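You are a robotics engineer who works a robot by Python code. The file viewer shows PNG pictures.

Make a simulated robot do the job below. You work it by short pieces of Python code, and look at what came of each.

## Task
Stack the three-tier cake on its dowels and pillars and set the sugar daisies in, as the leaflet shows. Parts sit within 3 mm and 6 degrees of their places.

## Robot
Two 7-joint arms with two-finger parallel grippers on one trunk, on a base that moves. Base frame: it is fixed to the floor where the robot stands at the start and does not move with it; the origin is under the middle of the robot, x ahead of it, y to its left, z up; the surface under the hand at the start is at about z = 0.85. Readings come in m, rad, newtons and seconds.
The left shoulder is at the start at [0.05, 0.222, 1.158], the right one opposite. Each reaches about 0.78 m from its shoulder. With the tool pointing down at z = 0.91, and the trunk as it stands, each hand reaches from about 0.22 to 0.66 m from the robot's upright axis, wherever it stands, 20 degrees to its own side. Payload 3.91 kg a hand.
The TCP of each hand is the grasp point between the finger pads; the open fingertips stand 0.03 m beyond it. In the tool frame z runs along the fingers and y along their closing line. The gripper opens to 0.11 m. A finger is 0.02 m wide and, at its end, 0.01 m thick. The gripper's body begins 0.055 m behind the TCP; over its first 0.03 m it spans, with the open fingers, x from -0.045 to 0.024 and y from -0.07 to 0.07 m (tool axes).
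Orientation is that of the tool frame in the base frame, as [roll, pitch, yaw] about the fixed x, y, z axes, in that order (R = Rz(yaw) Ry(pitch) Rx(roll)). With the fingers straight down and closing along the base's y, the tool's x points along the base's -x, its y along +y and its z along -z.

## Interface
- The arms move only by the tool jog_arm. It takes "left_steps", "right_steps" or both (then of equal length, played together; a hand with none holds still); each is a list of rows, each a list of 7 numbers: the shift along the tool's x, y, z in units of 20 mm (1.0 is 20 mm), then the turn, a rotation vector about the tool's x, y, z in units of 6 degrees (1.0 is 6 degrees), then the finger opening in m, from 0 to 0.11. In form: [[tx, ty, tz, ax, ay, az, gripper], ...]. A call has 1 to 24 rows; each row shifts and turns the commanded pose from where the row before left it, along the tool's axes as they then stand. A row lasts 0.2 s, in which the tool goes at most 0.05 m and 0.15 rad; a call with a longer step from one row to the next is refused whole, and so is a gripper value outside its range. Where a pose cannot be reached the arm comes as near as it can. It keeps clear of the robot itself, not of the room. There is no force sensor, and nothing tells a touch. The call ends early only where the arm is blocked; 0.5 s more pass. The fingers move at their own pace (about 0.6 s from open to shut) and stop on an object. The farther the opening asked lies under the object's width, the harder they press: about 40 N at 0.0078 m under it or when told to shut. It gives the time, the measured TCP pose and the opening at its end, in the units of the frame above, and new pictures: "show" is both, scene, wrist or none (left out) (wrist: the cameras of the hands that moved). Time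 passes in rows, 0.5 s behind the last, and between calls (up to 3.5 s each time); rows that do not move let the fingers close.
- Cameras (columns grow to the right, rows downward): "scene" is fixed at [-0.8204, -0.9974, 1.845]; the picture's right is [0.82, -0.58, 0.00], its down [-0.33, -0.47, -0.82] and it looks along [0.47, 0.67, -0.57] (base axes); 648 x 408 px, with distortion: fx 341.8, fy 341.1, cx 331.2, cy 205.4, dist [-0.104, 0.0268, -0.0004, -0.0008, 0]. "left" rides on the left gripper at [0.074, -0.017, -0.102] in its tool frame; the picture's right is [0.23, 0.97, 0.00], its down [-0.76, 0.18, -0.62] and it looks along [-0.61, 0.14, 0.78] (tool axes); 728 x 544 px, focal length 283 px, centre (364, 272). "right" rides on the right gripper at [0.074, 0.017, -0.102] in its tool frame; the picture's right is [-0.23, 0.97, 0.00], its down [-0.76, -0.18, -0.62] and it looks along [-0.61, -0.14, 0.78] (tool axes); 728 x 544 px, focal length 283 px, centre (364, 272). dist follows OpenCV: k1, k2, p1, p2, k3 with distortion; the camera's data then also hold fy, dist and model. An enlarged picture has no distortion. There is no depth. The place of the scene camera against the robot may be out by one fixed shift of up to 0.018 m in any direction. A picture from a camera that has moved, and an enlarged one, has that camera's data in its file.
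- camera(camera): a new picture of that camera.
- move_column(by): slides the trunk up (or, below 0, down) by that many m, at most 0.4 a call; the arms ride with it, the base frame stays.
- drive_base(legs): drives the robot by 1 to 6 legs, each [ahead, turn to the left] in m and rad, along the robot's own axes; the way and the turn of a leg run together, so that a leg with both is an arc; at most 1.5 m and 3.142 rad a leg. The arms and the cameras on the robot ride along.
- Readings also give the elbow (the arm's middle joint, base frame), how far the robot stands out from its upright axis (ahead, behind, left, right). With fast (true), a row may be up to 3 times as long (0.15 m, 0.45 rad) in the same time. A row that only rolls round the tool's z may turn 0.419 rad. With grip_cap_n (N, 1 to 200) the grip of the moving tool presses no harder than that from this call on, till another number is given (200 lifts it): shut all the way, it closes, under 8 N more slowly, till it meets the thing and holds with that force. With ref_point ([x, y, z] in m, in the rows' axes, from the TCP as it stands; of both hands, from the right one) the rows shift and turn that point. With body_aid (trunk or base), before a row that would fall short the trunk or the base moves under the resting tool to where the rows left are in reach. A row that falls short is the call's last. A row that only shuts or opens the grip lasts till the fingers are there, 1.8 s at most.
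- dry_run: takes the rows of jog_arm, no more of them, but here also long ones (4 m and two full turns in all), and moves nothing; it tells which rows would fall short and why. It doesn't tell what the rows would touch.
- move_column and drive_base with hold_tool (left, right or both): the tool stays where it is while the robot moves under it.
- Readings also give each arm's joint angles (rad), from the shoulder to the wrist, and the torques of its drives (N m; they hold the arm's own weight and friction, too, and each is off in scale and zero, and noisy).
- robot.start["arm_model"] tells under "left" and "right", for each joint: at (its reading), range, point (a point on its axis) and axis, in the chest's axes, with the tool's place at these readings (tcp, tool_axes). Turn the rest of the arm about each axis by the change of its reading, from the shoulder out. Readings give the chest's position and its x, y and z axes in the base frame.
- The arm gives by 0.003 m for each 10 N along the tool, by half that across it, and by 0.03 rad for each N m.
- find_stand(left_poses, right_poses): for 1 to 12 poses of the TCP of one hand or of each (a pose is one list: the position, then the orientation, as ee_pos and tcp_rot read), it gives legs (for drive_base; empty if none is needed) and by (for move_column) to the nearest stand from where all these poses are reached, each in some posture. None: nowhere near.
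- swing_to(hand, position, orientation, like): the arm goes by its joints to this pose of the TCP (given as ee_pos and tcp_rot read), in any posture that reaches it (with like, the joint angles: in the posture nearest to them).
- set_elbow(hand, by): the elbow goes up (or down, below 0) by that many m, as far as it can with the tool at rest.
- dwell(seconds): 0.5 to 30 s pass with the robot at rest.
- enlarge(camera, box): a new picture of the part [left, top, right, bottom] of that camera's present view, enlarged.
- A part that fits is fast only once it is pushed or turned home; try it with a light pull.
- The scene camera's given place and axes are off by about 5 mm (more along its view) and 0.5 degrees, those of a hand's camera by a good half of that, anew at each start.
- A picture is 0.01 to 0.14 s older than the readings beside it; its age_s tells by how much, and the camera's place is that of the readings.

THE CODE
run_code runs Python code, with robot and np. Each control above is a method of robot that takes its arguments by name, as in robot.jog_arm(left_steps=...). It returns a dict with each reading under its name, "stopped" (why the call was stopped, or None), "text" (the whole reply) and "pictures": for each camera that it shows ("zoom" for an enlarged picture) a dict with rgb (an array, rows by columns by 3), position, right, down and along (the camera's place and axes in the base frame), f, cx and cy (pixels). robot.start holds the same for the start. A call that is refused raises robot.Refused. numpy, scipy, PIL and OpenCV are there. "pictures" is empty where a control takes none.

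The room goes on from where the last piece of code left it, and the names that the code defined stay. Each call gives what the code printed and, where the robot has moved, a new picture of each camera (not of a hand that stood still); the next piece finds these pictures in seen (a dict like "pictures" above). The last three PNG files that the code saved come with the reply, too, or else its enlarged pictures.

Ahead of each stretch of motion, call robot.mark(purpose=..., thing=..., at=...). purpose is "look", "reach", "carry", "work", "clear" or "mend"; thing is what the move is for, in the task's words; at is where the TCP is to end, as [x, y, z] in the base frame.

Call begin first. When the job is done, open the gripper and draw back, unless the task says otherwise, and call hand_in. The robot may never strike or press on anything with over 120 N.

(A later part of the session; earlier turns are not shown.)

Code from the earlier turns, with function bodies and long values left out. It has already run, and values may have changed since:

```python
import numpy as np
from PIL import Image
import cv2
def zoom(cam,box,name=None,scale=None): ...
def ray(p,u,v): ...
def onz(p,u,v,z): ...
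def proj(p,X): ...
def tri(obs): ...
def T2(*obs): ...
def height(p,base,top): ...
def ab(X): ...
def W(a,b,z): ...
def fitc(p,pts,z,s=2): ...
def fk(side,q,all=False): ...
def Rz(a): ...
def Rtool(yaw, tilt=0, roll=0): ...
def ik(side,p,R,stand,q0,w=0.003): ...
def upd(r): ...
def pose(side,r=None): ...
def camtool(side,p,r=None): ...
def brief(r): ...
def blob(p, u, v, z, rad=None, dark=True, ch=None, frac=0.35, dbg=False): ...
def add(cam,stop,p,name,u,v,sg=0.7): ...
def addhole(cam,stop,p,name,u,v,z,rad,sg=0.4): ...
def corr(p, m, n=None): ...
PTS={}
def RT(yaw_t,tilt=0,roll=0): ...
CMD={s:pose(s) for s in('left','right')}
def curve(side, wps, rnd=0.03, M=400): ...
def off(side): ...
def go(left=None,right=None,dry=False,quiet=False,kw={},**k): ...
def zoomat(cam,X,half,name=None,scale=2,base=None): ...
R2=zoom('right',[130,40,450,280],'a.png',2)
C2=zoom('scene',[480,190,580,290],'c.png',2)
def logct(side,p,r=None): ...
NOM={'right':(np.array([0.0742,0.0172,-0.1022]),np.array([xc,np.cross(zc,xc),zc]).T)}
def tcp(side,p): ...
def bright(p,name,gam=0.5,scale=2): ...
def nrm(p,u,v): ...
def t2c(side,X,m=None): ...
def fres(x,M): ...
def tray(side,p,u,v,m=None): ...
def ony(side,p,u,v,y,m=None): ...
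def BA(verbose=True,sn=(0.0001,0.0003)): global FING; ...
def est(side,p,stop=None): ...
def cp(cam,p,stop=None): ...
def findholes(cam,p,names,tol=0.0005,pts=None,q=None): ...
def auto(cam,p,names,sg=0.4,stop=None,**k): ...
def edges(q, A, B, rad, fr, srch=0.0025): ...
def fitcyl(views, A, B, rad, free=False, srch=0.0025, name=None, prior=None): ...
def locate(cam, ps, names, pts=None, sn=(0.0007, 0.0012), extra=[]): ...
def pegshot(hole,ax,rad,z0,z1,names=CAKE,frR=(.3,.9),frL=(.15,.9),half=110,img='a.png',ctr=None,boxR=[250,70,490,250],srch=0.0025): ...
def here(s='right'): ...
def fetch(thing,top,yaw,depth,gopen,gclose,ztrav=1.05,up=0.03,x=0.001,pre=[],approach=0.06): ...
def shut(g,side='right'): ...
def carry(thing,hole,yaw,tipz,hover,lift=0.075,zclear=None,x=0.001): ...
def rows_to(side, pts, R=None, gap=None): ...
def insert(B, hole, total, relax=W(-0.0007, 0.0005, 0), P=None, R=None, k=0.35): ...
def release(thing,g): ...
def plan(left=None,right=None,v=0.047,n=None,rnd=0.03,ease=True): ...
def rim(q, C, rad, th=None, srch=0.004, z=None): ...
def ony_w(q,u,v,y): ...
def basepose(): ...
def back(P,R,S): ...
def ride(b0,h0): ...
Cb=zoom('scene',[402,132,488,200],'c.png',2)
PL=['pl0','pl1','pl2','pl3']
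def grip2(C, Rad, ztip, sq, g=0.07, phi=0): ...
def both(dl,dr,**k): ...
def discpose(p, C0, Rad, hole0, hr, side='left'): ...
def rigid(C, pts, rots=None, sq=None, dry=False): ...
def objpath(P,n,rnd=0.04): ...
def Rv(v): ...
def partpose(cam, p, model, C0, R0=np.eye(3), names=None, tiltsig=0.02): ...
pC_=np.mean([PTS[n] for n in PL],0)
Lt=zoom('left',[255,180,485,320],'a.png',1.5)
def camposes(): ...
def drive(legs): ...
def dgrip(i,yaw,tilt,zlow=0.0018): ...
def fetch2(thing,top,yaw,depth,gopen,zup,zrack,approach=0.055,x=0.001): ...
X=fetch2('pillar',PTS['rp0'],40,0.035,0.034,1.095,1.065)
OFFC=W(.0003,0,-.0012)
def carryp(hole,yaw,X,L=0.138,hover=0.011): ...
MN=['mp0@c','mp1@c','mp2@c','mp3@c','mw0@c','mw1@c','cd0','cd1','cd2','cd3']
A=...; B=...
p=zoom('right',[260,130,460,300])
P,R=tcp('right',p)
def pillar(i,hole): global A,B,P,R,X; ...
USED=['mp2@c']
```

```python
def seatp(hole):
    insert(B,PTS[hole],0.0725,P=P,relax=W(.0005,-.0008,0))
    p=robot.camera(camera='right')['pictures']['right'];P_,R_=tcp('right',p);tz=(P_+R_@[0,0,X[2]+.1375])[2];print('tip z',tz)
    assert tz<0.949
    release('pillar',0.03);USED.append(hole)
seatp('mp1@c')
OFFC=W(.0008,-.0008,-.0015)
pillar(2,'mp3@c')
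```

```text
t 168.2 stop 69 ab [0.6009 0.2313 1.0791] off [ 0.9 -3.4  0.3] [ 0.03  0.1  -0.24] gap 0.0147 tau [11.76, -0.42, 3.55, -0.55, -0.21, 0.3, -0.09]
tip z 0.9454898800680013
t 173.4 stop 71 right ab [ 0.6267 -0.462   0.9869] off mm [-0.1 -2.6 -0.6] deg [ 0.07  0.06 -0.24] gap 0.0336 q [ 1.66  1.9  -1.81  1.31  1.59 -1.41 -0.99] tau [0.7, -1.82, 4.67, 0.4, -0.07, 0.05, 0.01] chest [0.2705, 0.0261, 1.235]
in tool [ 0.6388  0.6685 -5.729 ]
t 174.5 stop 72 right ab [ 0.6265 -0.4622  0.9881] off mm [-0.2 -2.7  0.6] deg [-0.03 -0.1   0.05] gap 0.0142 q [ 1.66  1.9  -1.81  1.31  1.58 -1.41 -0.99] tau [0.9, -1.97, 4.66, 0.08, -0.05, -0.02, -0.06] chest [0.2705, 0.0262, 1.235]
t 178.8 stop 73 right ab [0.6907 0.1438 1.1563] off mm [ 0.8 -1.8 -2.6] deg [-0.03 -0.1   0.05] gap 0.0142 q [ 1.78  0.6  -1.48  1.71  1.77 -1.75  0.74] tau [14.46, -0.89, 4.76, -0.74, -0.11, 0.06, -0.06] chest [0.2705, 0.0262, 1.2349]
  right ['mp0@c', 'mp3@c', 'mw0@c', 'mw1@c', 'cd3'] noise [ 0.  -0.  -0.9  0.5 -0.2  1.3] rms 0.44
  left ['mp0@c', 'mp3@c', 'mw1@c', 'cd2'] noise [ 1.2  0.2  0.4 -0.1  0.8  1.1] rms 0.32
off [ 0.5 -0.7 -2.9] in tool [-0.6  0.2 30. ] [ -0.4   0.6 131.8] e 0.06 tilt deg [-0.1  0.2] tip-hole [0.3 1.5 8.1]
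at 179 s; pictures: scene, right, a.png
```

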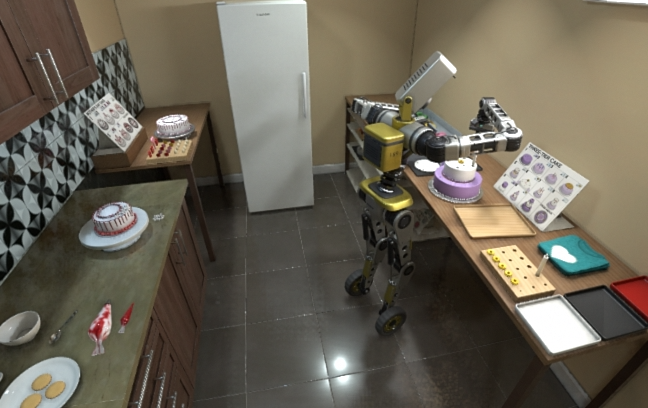

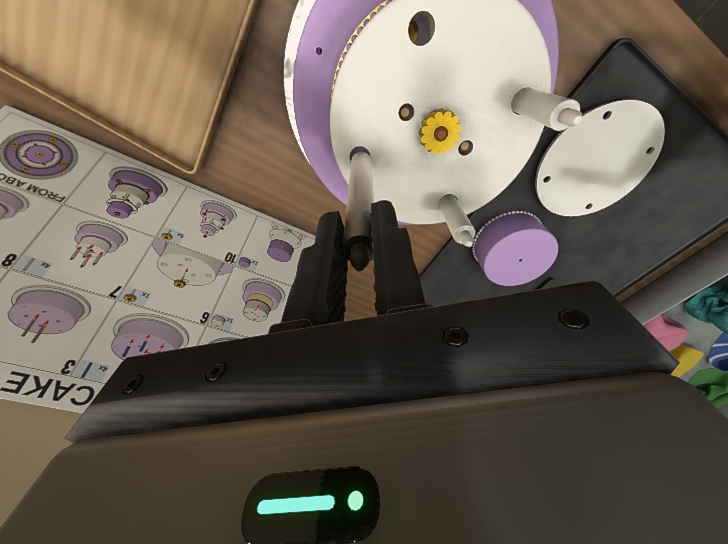

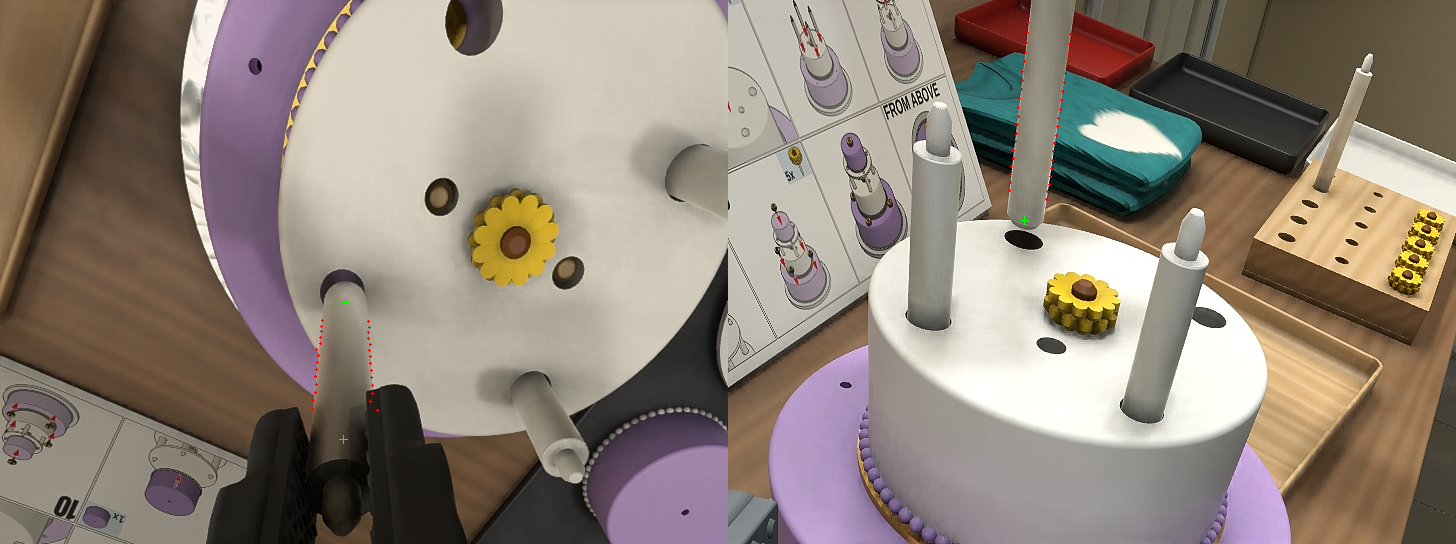

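```python
seatp('mp3@c')
pillar(3,'mp0@c')
```

```text
t 180.7 stop 74 ab [0.6902 0.1416 1.0782] off [ 0.6 -2.6 -0.1] [ 0.21 -0.2  -0.07] gap 0.0142 tau [12.53, -0.91, 3.51, 0.42, 0.01, -0.11, 0.05]
tip z 0.9463047023330897
t 185.7 stop 76 right ab [ 0.625  -0.512   0.9858] off mm [-1.  -2.3 -1.7] deg [-0.19 -0.01  0.05] gap 0.0347 q [ 1.7   1.82 -1.86  1.02  1.63 -1.41 -1.19] tau [0.75, -1.84, 3.6, 0.33, 0.07, 0.1, -0.01] chest [0.271, 0.0257, 1.2344]
in tool [-0.2024  0.1585 -6.8738]
t 186.8 stop 77 right ab [ 0.6249 -0.5119  0.9856] off mm [-1.1 -2.3 -1.9] deg [-0.19 -0.01  0.05] gap 0.0145 q [ 1.7   1.82 -1.86  1.03  1.63 -1.41 -1.19] tau [1.31, -2.29, 4.0, -0.09, -0.06, 0.0, -0.03] chest [0.271, 0.0257, 1.2344]
t 191.2 stop 78 right ab [0.6028 0.1432 1.1561] off mm [ 2.8 -2.1 -1.6] deg [-0.19 -0.01  0.05] gap 0.0145 q [ 1.78  0.62 -1.41  2.02  1.86 -1.75  1.05] tau [12.62, -0.13, 4.38, -0.85, 0.02, 0.02, -0.08] chest [0.2711, 0.0256, 1.234]
  right ['mp0@c', 'cd0', 'cd3'] noise [ 0.2 -0.2 -0.3 -0.6  0.4  0. ] rms 0.85
  left ['mp0@c', 'mw1@c', 'cd2'] noise [ 1.2  0.2  0.5 -0.   0.8  1. ] rms 0.44
off [ 0.7 -2.1 -2.3] in tool [-1.6  0.2 30. ] [ -2.1   0.6 130.6] e 0.07 tilt deg [-0.1  0.2] tip-hole [ 0.7 -0.   8.7]
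at 191 s; pictures: scene, right, a.png
```

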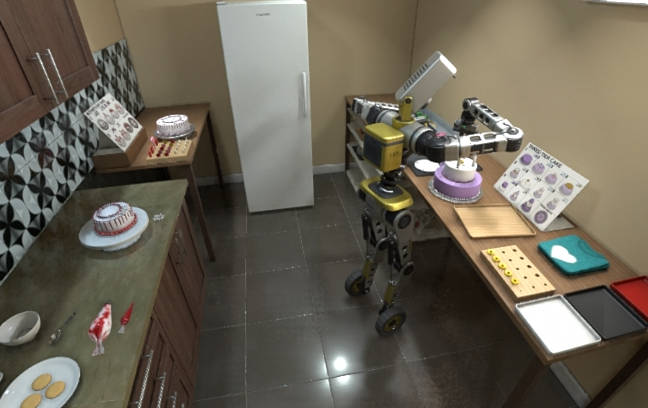

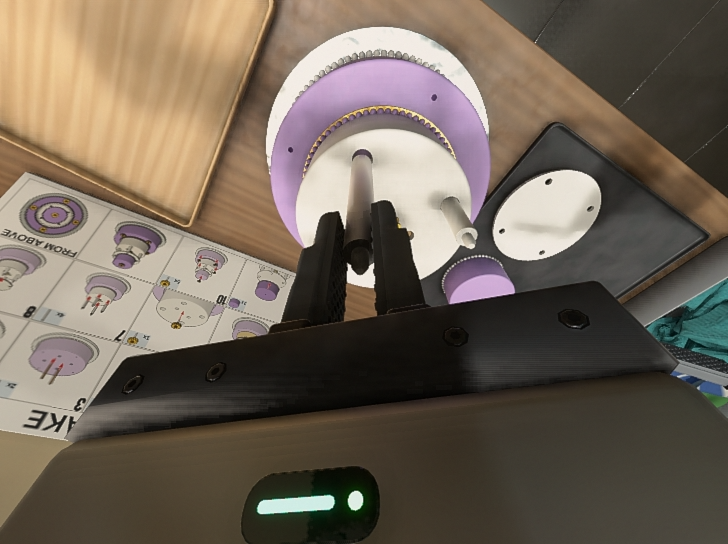

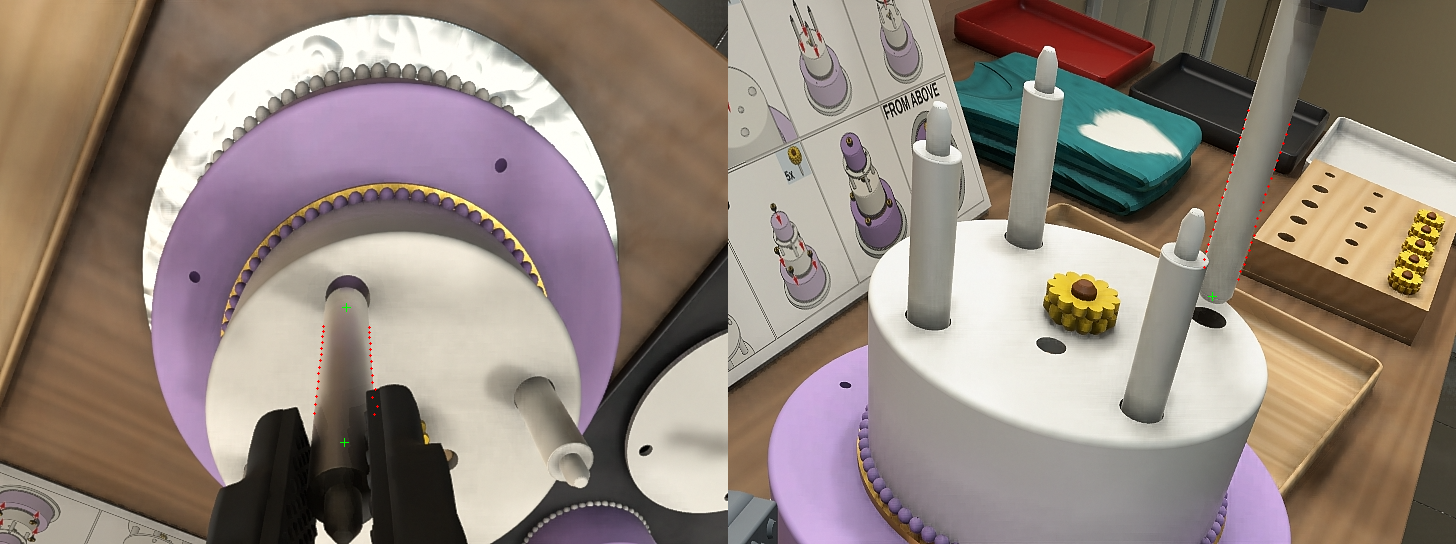

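```python
insert(B,PTS['mp0@c'],0.072)
p=robot.camera(camera='right')['pictures']['right'];P_,R_=tcp('right',p);tz=(P_+R_@[0,0,X[2]+.1375])[2];print('tip z',tz);assert tz<.949
release('pillar',0.03)
robot.mark(purpose='reach',thing='separator plate',at=list(grip2(pC_,.076,.8615,0,.06)[1][0]))
go(right=[(here()+[0,0,.06],None),(W(.625,.23,1.165),RT(90),0.06)],rnd=0.015)
Rm_=zoom('right',[190,0,590,300],'a.png',2);Lm=zoomat('left',W(.646,.19,1.06),120,'b.png',2)
auto('right',Rm_,['mw0@c','mw1@c','cd0','cd1','cd2','cd3']);qr,=locate('right',[Rm_],['mw0@c','mw1@c','cd0','cd1','cd2','cd3']);ql,=locate('left',[Lm],['mw0@c','mw1@c','cd0','cd1','cd2','cd3'])
for n in MN[:4]: print(n,proj(qr,PTS[n]*[1,1,0]+[0,0,1.0835])*2,proj(ql,PTS[n]*[1,1,0]+[0,0,1.0835])*2)
```

```text
t 193.0 stop 79 ab [0.5994 0.1436 1.0784] off [ 0.1 -1.7  1.4] [-0.11 -0.1   0.05] gap 0.0145 tau [10.3, -0.24, 3.17, 0.6, 0.07, 0.39, 0.02]
tip z 0.9465182504818688
t 196.3 stop 81 right ab [0.625  0.2293 1.1639] off mm [ 0.  -0.7 -1.1] deg [-0.23 -0.15 -0.22] gap 0.06 q [ 1.77  0.33 -1.41  1.69  1.79 -1.77  0.13] tau [14.13, 0.63, 4.71, -0.44, -0.01, 0.06, 0.05] chest [0.2698, 0.027, 1.2322]
right ['mw0@c', 'mw1@c', 'cd0']
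  right ['mw0@c', 'mw1@c', 'cd0'] noise [-0.1  0.1  0.5 -0.4 -0.4 -0.2] rms 0.33
  left ['mw1@c', 'cd2'] noise [1.2 0.3 0.4 0.  0.8 1.1] rms 0.52
mp0@c [632.0915  11.6072] [1048.9828  362.8759]
mp1@c [746.6727 675.2975] [913.0446 513.9836]
mp2@c [287.8694 780.0755] [401.7083 300.7001]
mp3@c [  8.7895 215.0265] [619.6729 186.4082]
at 196 s; pictures: scene, right, a.png, b.png
```

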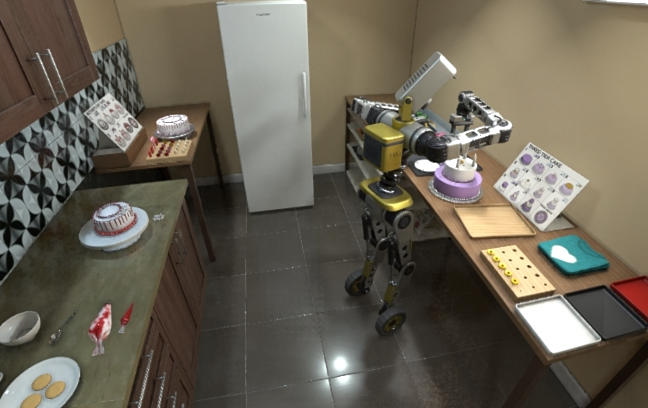

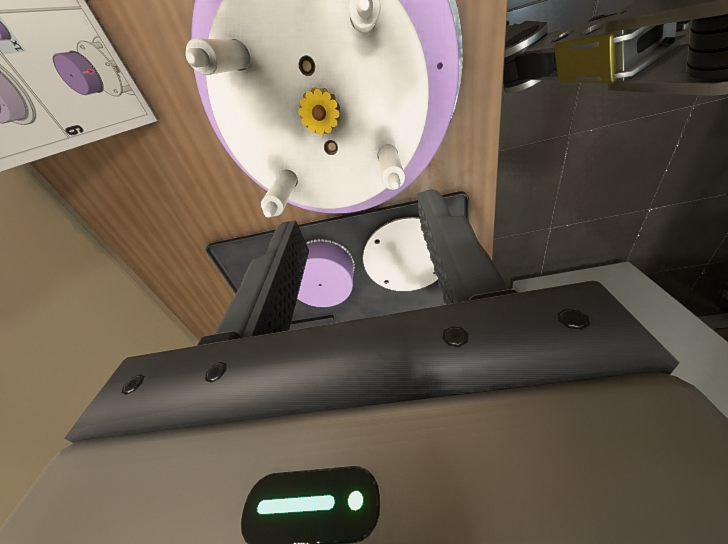

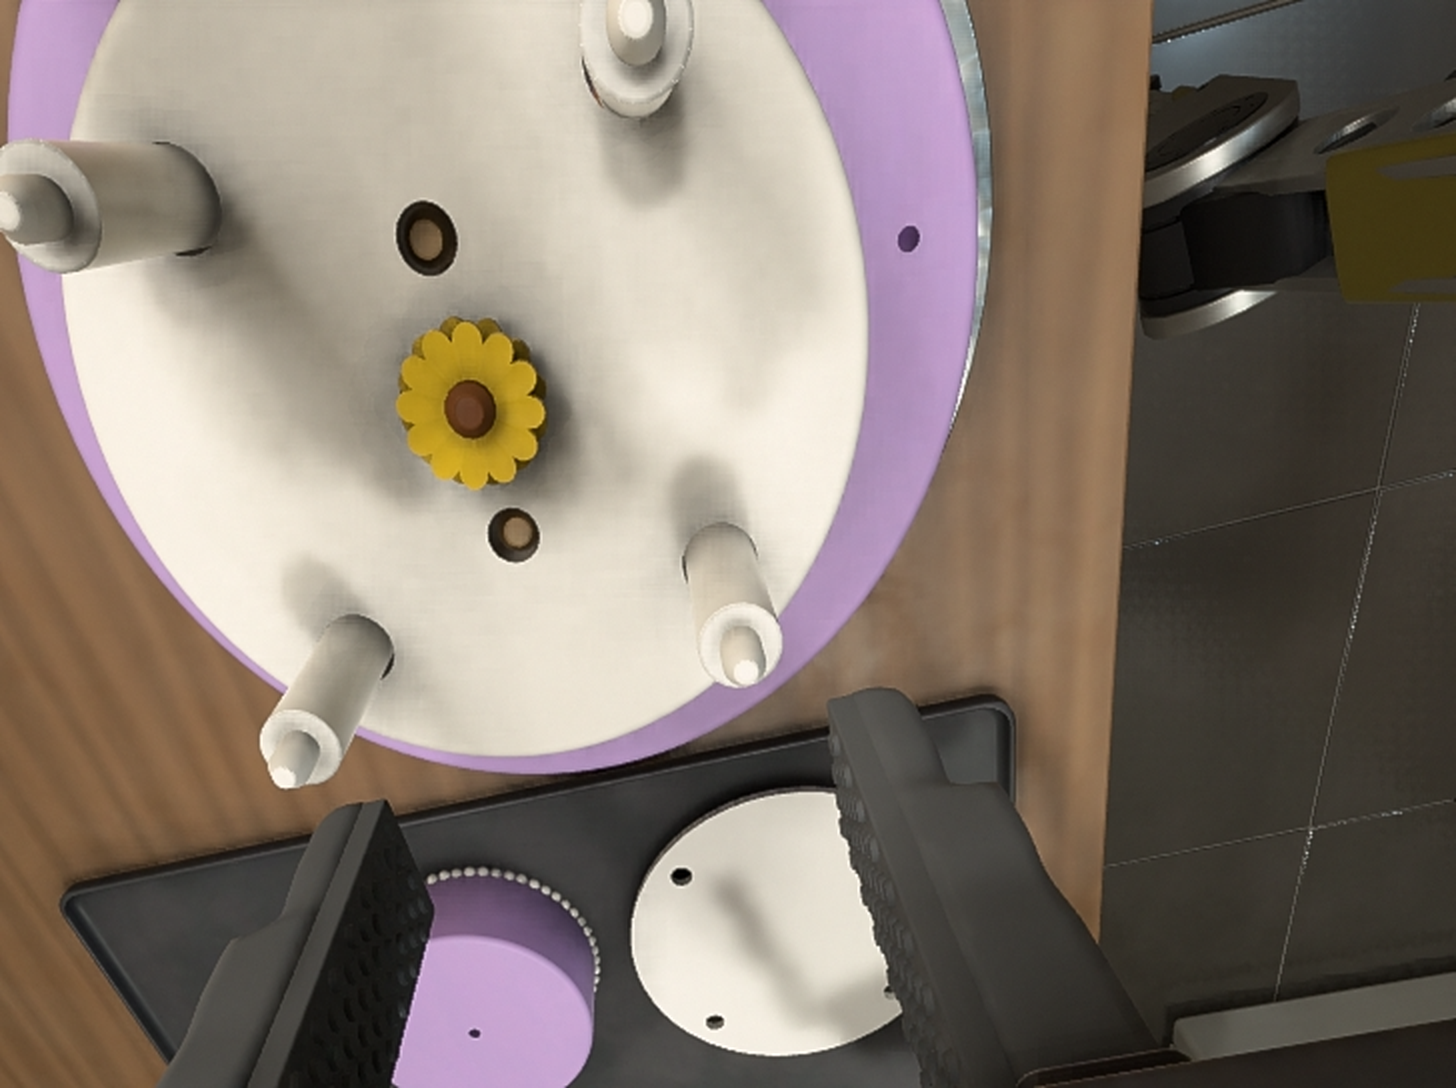

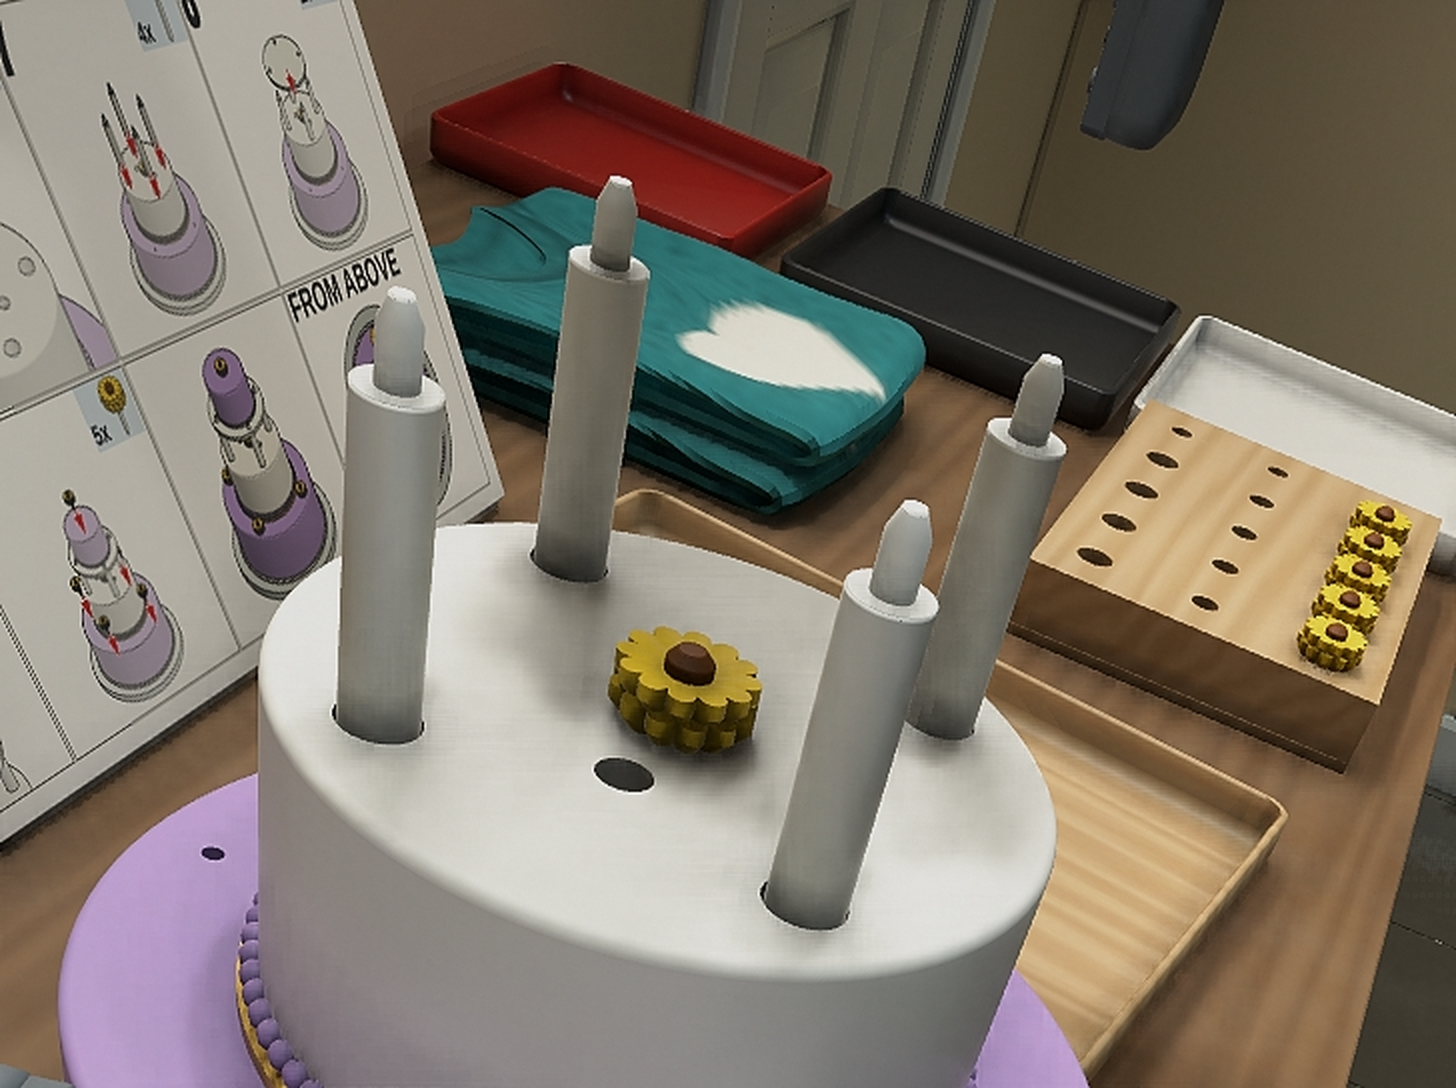

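```python
TIP={}
for n,a,b in[('0',(635,18),(1049,358)),('1',(746,672),(914,506)),('2',(286,777),(400,293)),('3',(7,211),(620,180))]:
    X_,e=tri([(qr,a[0]/2,a[1]/2),(ql,b[0]/2,b[1]/2)]);TIP[n]=X_;print(n,ab(X_),ab(X_-PTS['mp%s@c'%n])*1000,e[0])
print('shoulder',ab(tri([(qr,741/2,645/2),(ql,892/2,595/2)])[0]))
TC=np.mean(list(TIP.values()),0);pC_=np.mean([PTS[n] for n in PL],0)
def yawfit(A,B):
    A=np.array(A)[:,:2];B=np.array(B)[:,:2];A=A-A.mean(0);B=B-B.mean(0)
    return np.arctan2((A[:,0]*B[:,1]-A[:,1]*B[:,0]).sum(),(A*B).sum())
print(ab(TC),np.degrees(yawfit([PTS[n] for n in PL],[TIP[n] for n in '0123'])))
l0,r0=grip2(pC_,.076,.955,-.006,.06);l1,r1=grip2(pC_,.076,.8605,-.006,.06)
wl=[(W(.57,.52,1.10),RT(98,-30),.08),(l0[0]+[0,0,.05],l0[1],.06),l0,l1]
wr=[(W(.605,.355,1.15),None),(r0[0]+[0,0,.05],r0[1],.06),r0,r1]
go(left=wl,right=wr,dry=True,rnd=.02)
print(ab(r1[0]),ab(l1[0]))
```

```text
0 [0.6009 0.1454 1.0844] [-0.0185  0.7629 68.3596] 0.00018113456306617144
1 [0.6016 0.2331 1.0843] [ 0.1967 -0.9145 68.1704] 0.00016814898281973422
2 [0.6909 0.233  1.084 ] [ 0.2948 -0.6983 67.8626] 0.0004334135109022802
3 [0.6901 0.144  1.0843] [-0.0627 -0.3328 68.1534] 0.00030119463961041527
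shoulder [0.6012 0.2331 1.0711]
[0.6459 0.1889 1.0842] 0.38879343606280103
16 rows; every row is in reach
[0.5973 0.3702 0.8895] [0.5973 0.5409 0.8895]
at 196 s; pictures: scene
```

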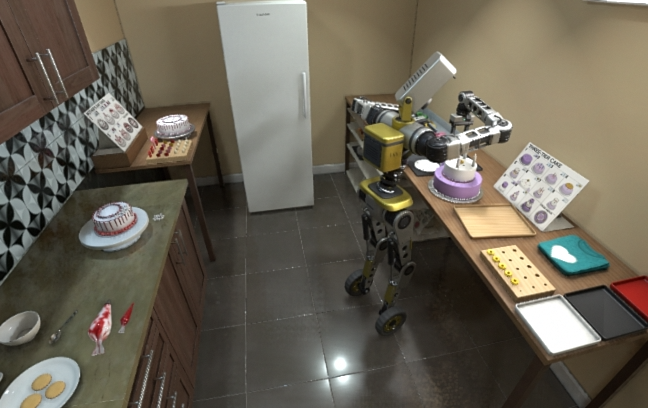

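```python
def overlay(q,lines,name,scale=2,crop=None,gam=.6):
    im=(255*(q['rgb']/255.)**gam).astype(np.uint8);im=np.array(Image.fromarray(im).resize((im.shape[1]*scale,im.shape[0]*scale),Image.LANCZOS))
    for pts,col in lines:
        uv=(np.atleast_2d(proj(q,np.array(pts)))*scale)
        for a,b in zip(uv[:-1],uv[1:]): cv2.line(im,tuple(int(x) for x in a),tuple(int(x) for x in b),col,1,cv2.LINE_AA)
    if crop: im=im[crop[1]:crop[3],crop[0]:crop[2]]
    if name: Image.fromarray(im).save(name)
    return im
L_=[([W(.55,b,z),W(.60,b,z)],c) for b,z,c in[(.365,.86,(255,0,0))]]+[([W(.61,b,z),W(.66,b,z)],c) for b,z,c in[(.37,.8545,(0,255,0))]]+[([W(.67,.365,.85),W(.72,.365,.85)],(0,0,255))]
pz=zoom('right',[330,180,452,272]);i1=overlay(cp('right',pz),L_,None,2,(0,100,1456,600))
i2=overlay(cp('left',Lt,53),L_,None,3,(728,300,2184,800))
Image.fromarray(np.concatenate([i1,i2])).save('a.png')
overlay(cp('scene',Cb),[([W(.50,.365,.86),W(.55,.365,.86)],(255,0,0)),([W(.50,.365,.85),W(.55,.365,.85)],(0,0,255))],'b.png',5,(500,1000,1500,1500))
def cube(P,R,side='right',h=.015,d=.026):
    o,Cm=NOM[side];c=[o+Cm@np.array([sx*h,sy*h,z]) for z in(0,-d) for sx,sy in[(-1,-1),(1,-1),(1,1),(-1,1)]]
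    c=[P+R@x for x in c];return [([c[i] for i in(0,1,2,3,0,4,5,6,7,4)],(255,0,0))]+[([c[i],c[i+4]],(255,0,0)) for i in(1,2,3)]
def box(P,R,x0,x1,y,z0,z1):
    c=[P+R@np.array([a,b,z]) for z in(z0,z1) for a,b in[(x0,-y),(x1,-y),(x1,y),(x0,y)]]
    return [([c[i] for i in(0,1,2,3,0,4,5,6,7,4)],(0,255,0))]+[([c[i],c[i+4]],(0,255,0)) for i in(1,2,3)]
P,R=est('right',R2,2);overlay(cp('scene',C2),cube(P,R)+box(P,R,-.045,.024,.07,-.055,-.085),'c.png',4,(560,0,1500,800))
```

```text
at 196 s; pictures: a.png, b.png, c.png
```

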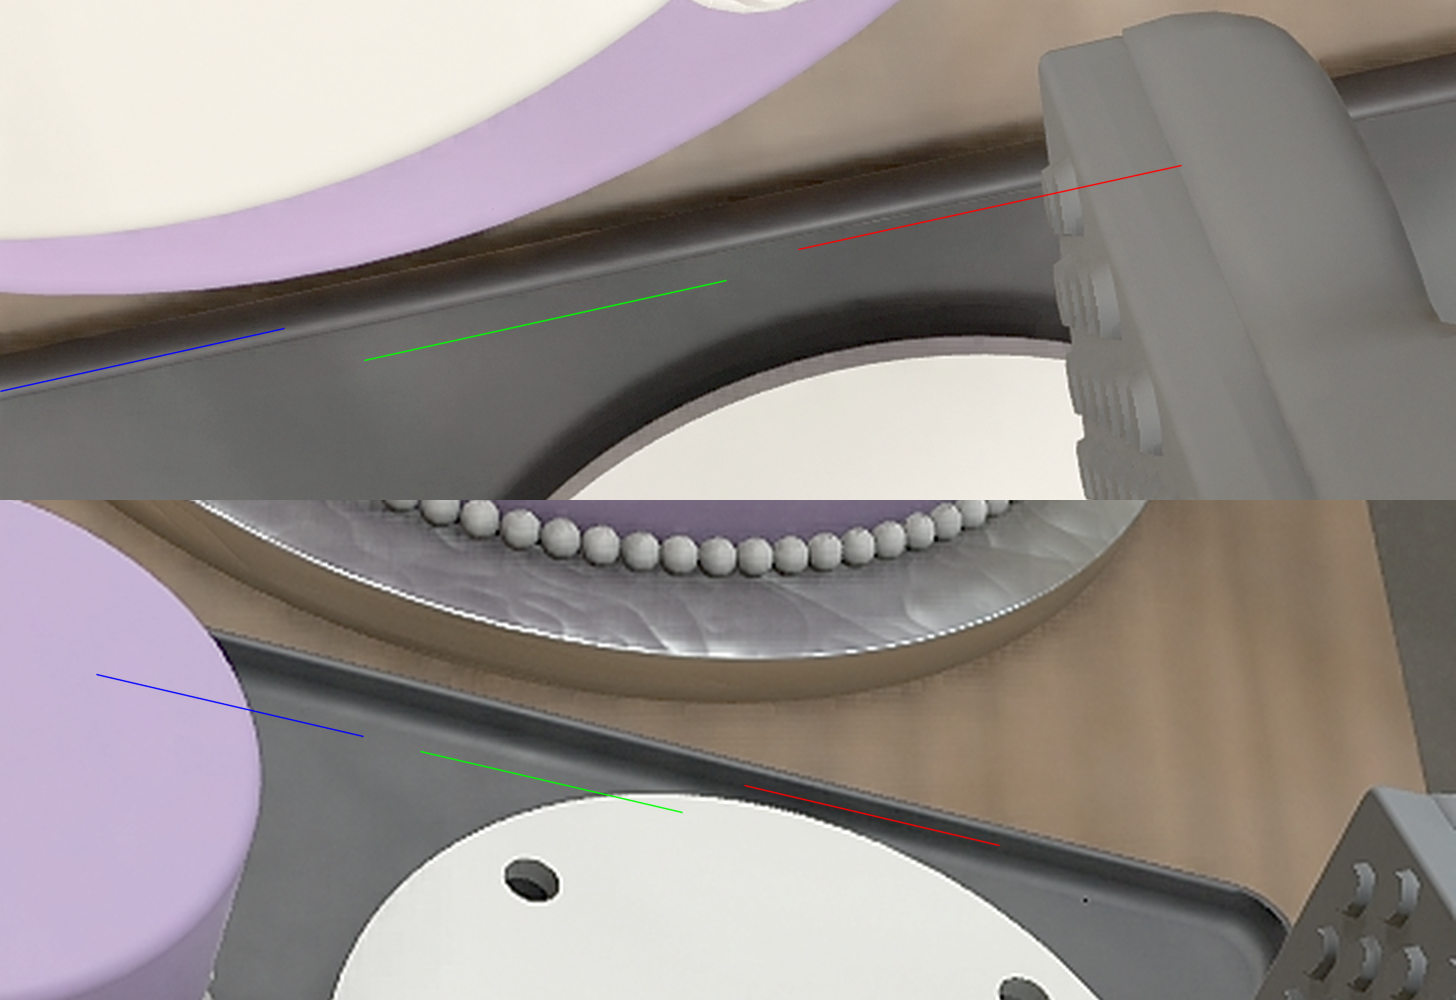

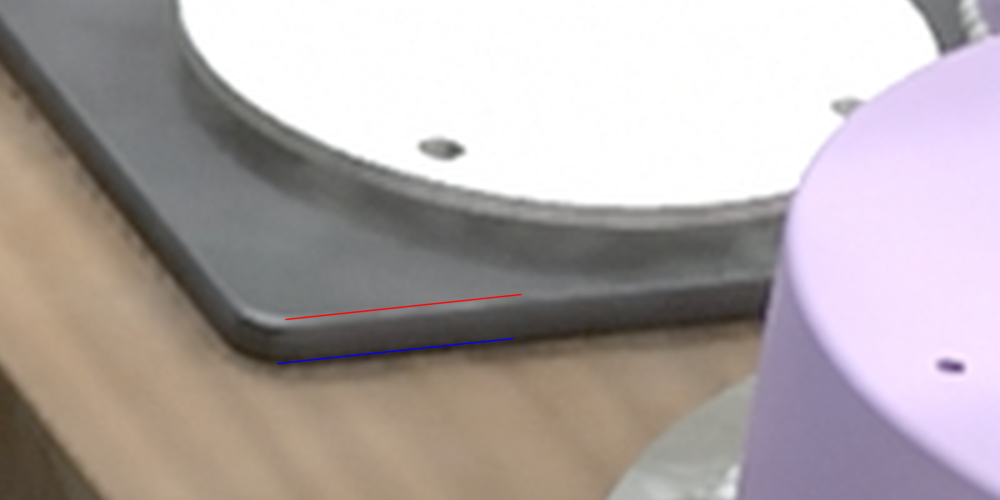

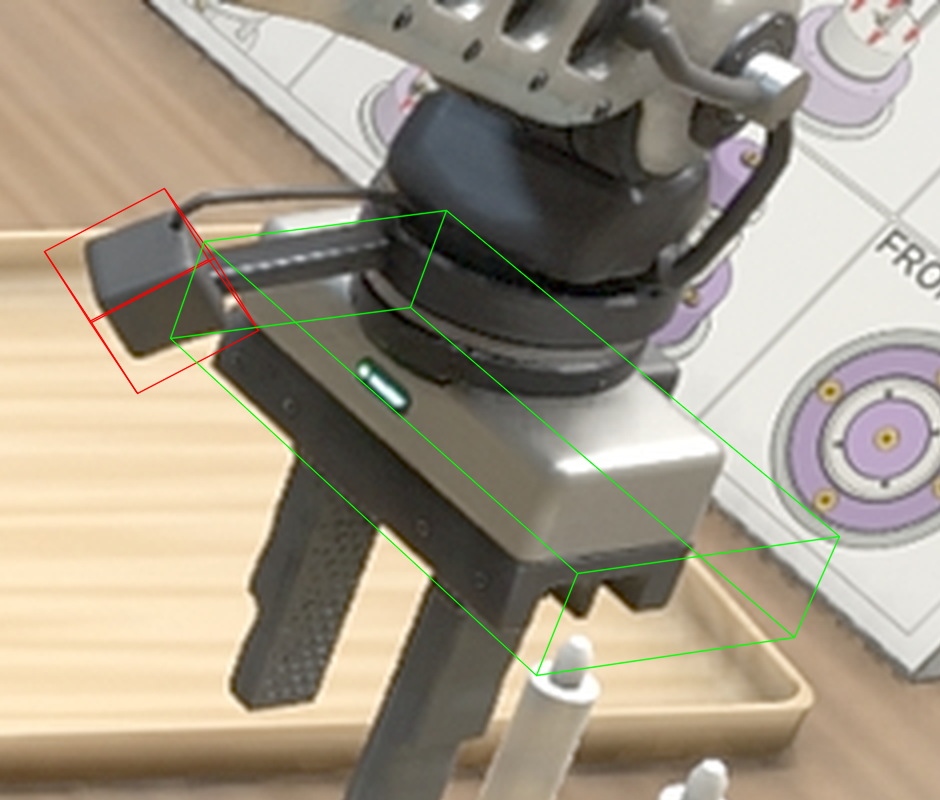

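```python
def gripP(C,ztip,sq): return grip2(C,.076,ztip,sq,.05)[0],grip2(C,.076,ztip,sq,.09)[1]
l0,r0=gripP(pC_,.95,-.006);l1,r1=gripP(pC_,.873,-.005)
l2,r2=gripP(pC_,.8605,.0045);l3,r3=gripP(pC_,1.11,.0045);l4,r4=gripP(TC,1.11,.0045);l5,r5=gripP(TC,1.066,.0045)
out,_=plan(left=[l0,l2,l3,l4,l5],right=[r0,r2,r3,r4,r5],n=24,rnd=0,ease=False);print(robot.dry_run(**out)['text'])
wl=[(W(.57,.54,1.10),RT(98,-30),.07),(l0[0]+[0,0,.05],l0[1],.05),l0,l1]
wr=[(W(.602,.37,1.155),None,.08),(r0[0]+[0,0,.06],r0[1],.09),r0,r1]
go(left=wl,right=wr,dry=True,rnd=.02,n=17)
out,_=plan(left=wl,right=wr,rnd=.02,n=17)
def sim(side,rows):
    p,R=CMD[side];o=[]
    for r in rows: p=p+R@np.array(r[:3])*.02;R=R@Rv(np.array(r[3:6])*np.radians(6));o.append((p,R))
    return o
for (pl,Rl),(pr,Rr) in zip(sim('left',out['left_steps']),sim('right',out['right_steps'])): print(ab(pl).round(3),'cam',ab(pl+Rl@[.085,-.017,-.11]).round(3),'| R',ab(pr).round(3),'cam',ab(pr+Rr@[.095,.02,-.11]).round(3))
```

```text
every row is in reach
17 rows; every row is in reach
[0.551 0.462 1.098] cam [0.544 0.54  1.214] | R [0.623 0.241 1.164] cam [0.603 0.146 1.274]
[0.553 0.472 1.098] cam [0.551 0.54  1.221] | R [0.62  0.263 1.163] cam [0.6   0.168 1.273]
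[0.556 0.485 1.099] cam [0.559 0.538 1.228] | R [0.615 0.29  1.161] cam [0.595 0.195 1.271]
[0.56  0.498 1.099] cam [0.566 0.535 1.234] | R [0.611 0.318 1.159] cam [0.591 0.223 1.269]
[0.563 0.51  1.099] cam [0.574 0.532 1.237] | R [0.606 0.345 1.157] cam [0.586 0.25  1.267]
[0.566 0.523 1.1  ] cam [0.581 0.529 1.239] | R [0.602 0.367 1.149] cam [0.582 0.272 1.259]
[0.569 0.536 1.1  ] cam [0.587 0.525 1.238] | R [0.601 0.372 1.124] cam [0.581 0.277 1.234]
[0.574 0.54  1.089] cam [0.594 0.513 1.225] | R [0.6   0.374 1.097] cam [0.58  0.279 1.207]
[0.58  0.541 1.074] cam [0.6   0.498 1.205] | R [0.598 0.377 1.069] cam [0.578 0.282 1.179]
[0.586 0.542 1.058] cam [0.605 0.483 1.183] | R [0.598 0.378 1.041] cam [0.578 0.283 1.151]
[0.592 0.542 1.042] cam [0.611 0.469 1.16 ] | R [0.597 0.379 1.013] cam [0.577 0.284 1.123]
[0.597 0.543 1.021] cam [0.614 0.458 1.131] | R [0.597 0.379 0.985] cam [0.577 0.284 1.095]
[0.597 0.543 0.982] cam [0.614 0.458 1.092] | R [0.597 0.379 0.957] cam [0.577 0.284 1.067]
[0.597 0.543 0.948] cam [0.614 0.458 1.058] | R [0.597 0.38  0.934] cam [0.577 0.285 1.044]
[0.597 0.542 0.923] cam [0.614 0.457 1.033] | R [0.597 0.38  0.916] cam [0.577 0.285 1.026]
[0.597 0.542 0.908] cam [0.614 0.457 1.018] | R [0.597 0.38  0.906] cam [0.577 0.285 1.016]
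[0.597 0.542 0.902] cam [0.614 0.457 1.012] | R [0.597 0.38  0.902] cam [0.577 0.285 1.012]
at 196 s; pictures: scene
```

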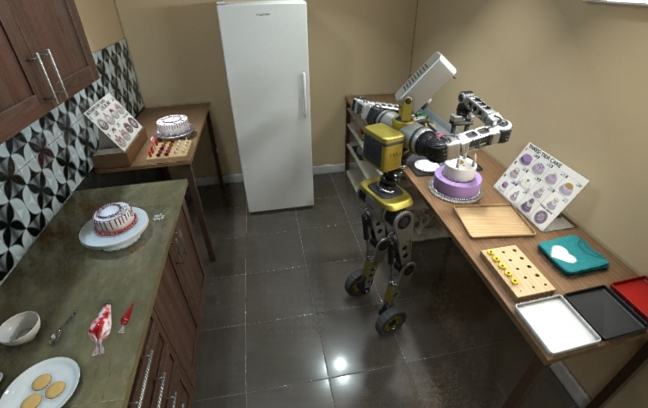

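```python
go(left=wl,right=wr,rnd=.02,n=17)
Ln=zoom('left',[150,0,650,375],'a.png',1.5);Rn=zoom('right',[190,90,590,390],'b.png',1.5)
ql,=locate('left',[Ln],PL);qr,=locate('right',[Rn],PL)
for s,p in(('left',Ln),('right',Rn)):
    P,R=est(s,p);print(s,'off',ab(P-here(s))*1000,'plate in tool',R.T@(pC_-P)*1000)
```

```text
t 200.1 stop 82 left ab [0.5998 0.5393 0.9039] off mm [ 2.6 -2.6  1.9] deg [ 0.06 -0.26  0.18] gap 0.0506 q [ 1.29  0.9  -1.63  1.57 -1.76  1.29 -1.16] tau [12.41, 1.42, 5.52, 1.41, -0.07, 0.01, 0.01] chest [0.2698, 0.0269, 1.2324]
t 200.1 stop 82 right ab [0.5968 0.378  0.9003] off mm [-0.5 -2.  -1.7] deg [-0.34 -0.21 -0.22] gap 0.0897 q [ 1.35 -0.22 -1.79  1.06  1.45 -1.32  0.05] tau [14.8, -2.13, 3.84, 1.26, -0.07, 0.07, 0.0] chest [0.2698, 0.0269, 1.2324]
  left ['pl1', 'pl2'] noise [-0.7 -0.1  0.4 -0.  -0.3 -0. ] rms 0.13
  right ['pl0', 'pl3'] noise [ 0.7  0.8  1.1 -0.3  0.3 -0. ] rms 0.34
left off [ 0.367  -0.9966  1.4651] plate in tool [86.0904  0.7451 34.6866]
right off [-0.3935 -2.0332 -2.2674] plate in tool [-77.0783  -0.1793  30.5171]
at 200 s; pictures: scene, right, left, a.png, b.png
```

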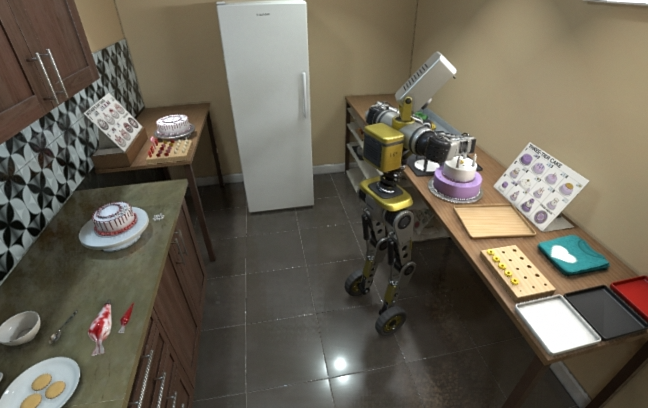

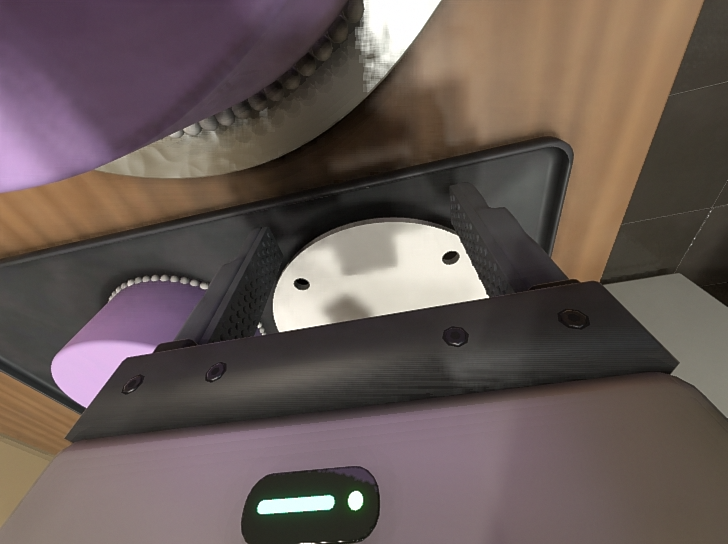

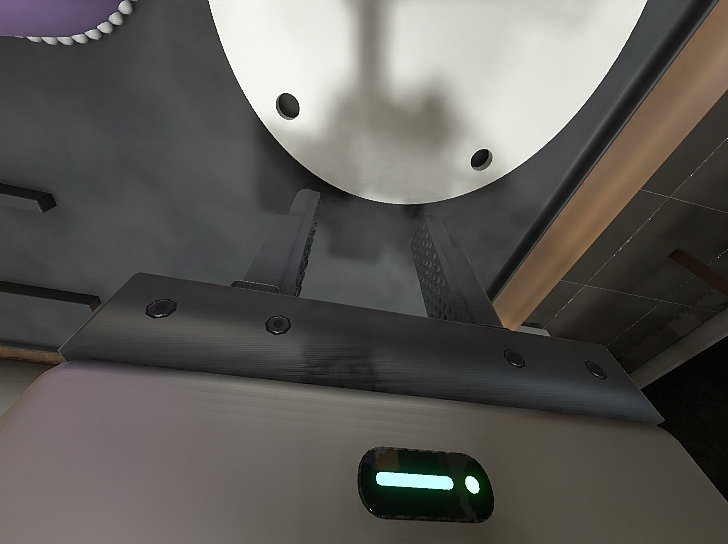

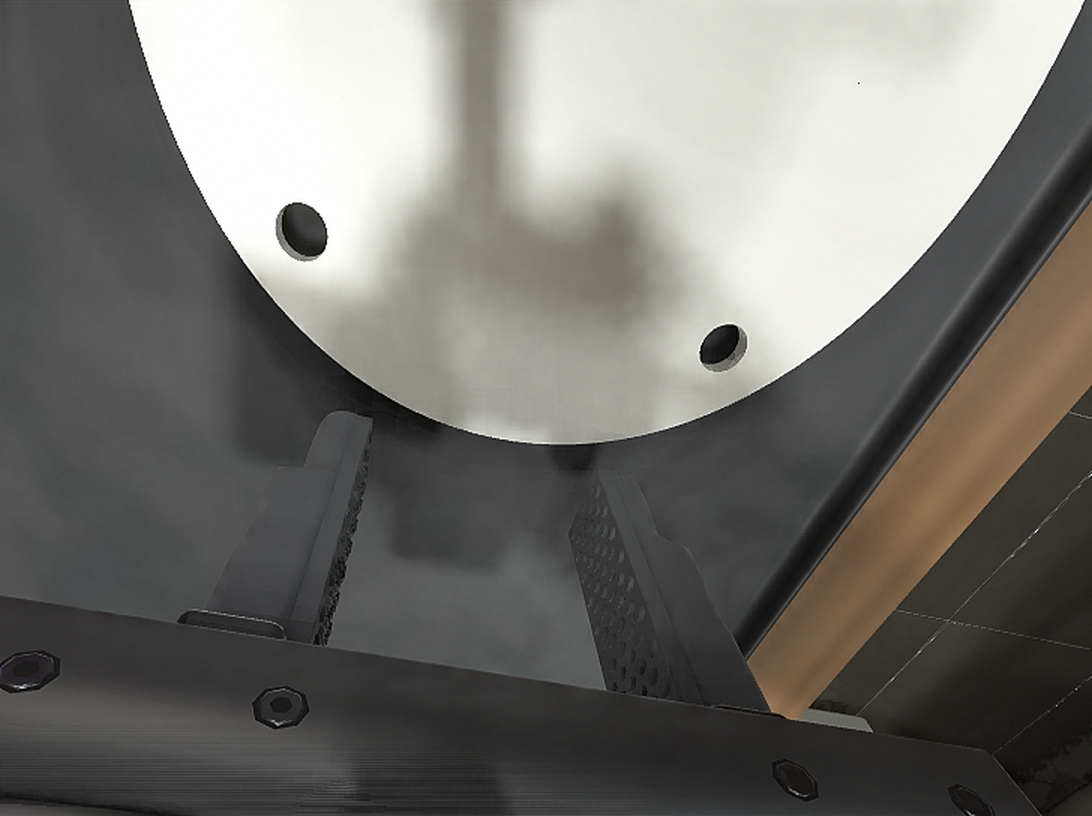

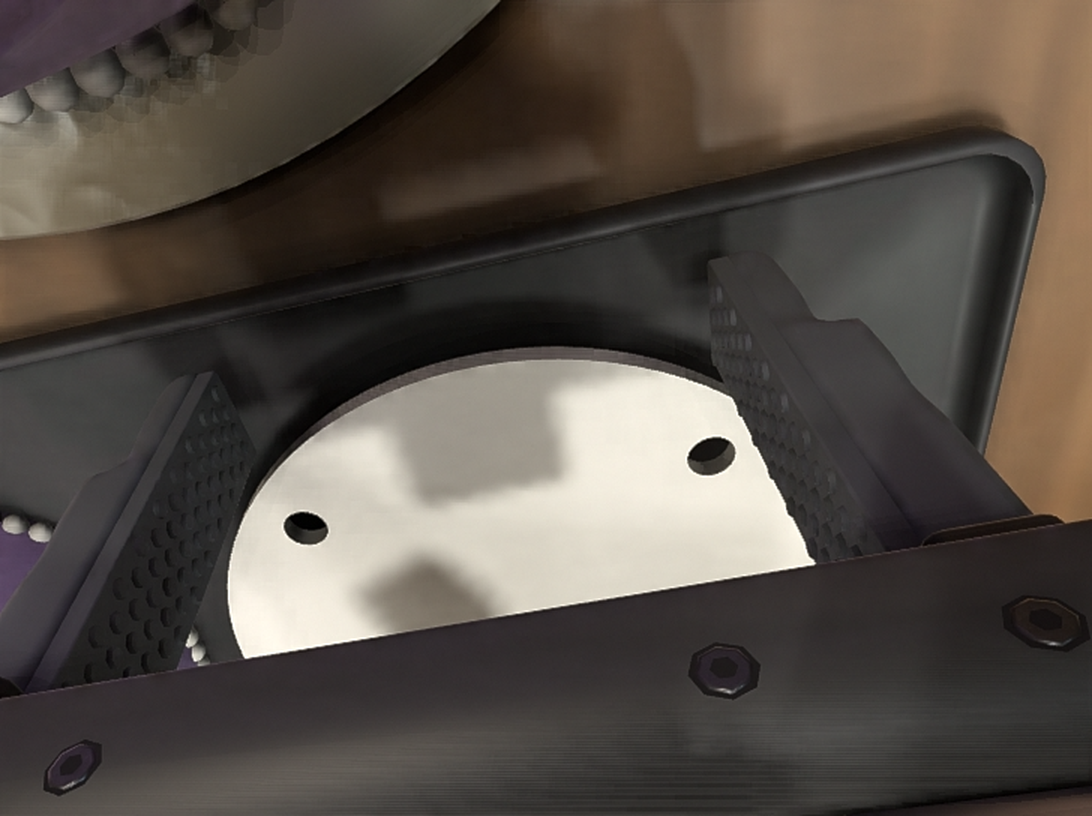

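```python
robot.mark(purpose='work',thing='separator plate',at=list(r2[0]))
both([W(-.0006,0,-.0135),W(-.0006,-.0088,-.0138)],[W(0,.003,-.0098),W(0,.0122,-.010)],n=6,rnd=0,ease=False)
PP={n:PTS[n]-pC_ for n in PL}
Ln=zoom('left',[150,0,650,375]);P,R=tcp('left',Ln);C_,R_=partpose('left',Ln,PP,pC_,tiltsig=.005);print('in tool',R.T@(C_-P)*1000)
Rn=zoom('right',[190,90,590,390]);P,R=tcp('right',Rn);C2_,R2_=partpose('right',Rn,PP,pC_,tiltsig=.005);print('in tool',R.T@(C2_-P)*1000)
assert off('left')[0][1]-off('right')[0][1]>4
robot.mark(purpose='carry',thing='separator plate',at=list(r5[0]))
rigid(C_,[C_+[0,0,z] for z in(.005,.015,.021)],sq=[.0002,.0004,.0005])
Ln=zoom('left',[150,0,650,375],'a.png',1);P,R=tcp('left',Ln);C_,R_=partpose('left',Ln,PP,C_+[0,0,.019],tiltsig=.005);print('in tool',R.T@(C_-P)*1000);pL=(R.T@(C_-P),R.T@R_)
Rn=zoom('right',[190,90,590,390],'b.png',1);P,R=tcp('right',Rn);C2_,R2_=partpose('right',Rn,PP,C_,tiltsig=.005);print('in tool',R.T@(C2_-P)*1000);pR=(R.T@(C2_-P),R.T@R2_)
```

```text
t 201.6 stop 83 left ab [0.5975 0.537  0.89  ] off mm [0.8 3.9 1.8] deg [ 0.86 -0.2   0.24] gap 0.0506 q [ 1.26  0.88 -1.64  1.56 -1.79  1.27 -1.14] tau [11.29, -4.23, 5.53, 5.18, 2.24, -0.71, 0.12] chest [0.2695, 0.0269, 1.2324]
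t 201.6 stop 83 right ab [0.5982 0.3858 0.8891] off mm [ 0.9 -6.3 -2.9] deg [-0.97  0.03  0.01] gap 0.0897 q [ 1.31 -0.27 -1.79  0.96  1.45 -1.32  0.  ] tau [15.19, -5.96, 5.67, 0.52, -0.12, 3.54, 0.26] chest [0.2695, 0.0269, 1.2324]
  ['pl2'] centre [0.5968 0.4564 0.8691] rot deg [ 0.   -0.    0.52] res 0.0
in tool [82.2102  0.0406 19.5001]
  ['pl0', 'pl3'] centre [0.5977 0.4548 0.8686] rot deg [ 0.   -0.    0.61] res 0.0
in tool [-69.9419   0.4459  18.6357]
t 202.5 stop 84 left ab [0.5976 0.5358 0.9103] off [0.9 3.1 1.1] [ 1.09 -0.15  0.18] q [ 1.3   0.9  -1.62  1.6  -1.77  1.32 -1.13] tau [11.53, -5.17, 6.41, 4.76, 2.51, -0.9, 0.1]
t 202.5 stop 84 right ab [0.5982 0.3849 0.9087] off [ 0.9 -7.7 -4.3] [-1.32 -0.09  0.07] q [ 1.35 -0.26 -1.77  1.    1.46 -1.36  0.02] tau [16.93, -5.91, 6.53, 1.06, -0.03, 3.75, 0.22]
  ['pl1', 'pl2'] centre [0.5965 0.4569 0.8879] rot deg [-0.  0. -0.] res 0.0
in tool [82.062   0.7035 20.4133]
  ['pl0', 'pl3'] centre [0.5981 0.4557 0.8881] rot deg [-0.   -0.    0.54] res 0.0
in tool [-69.8401   0.3597  18.4081]
at 202 s; pictures: scene, right, left, a.png, b.png
```

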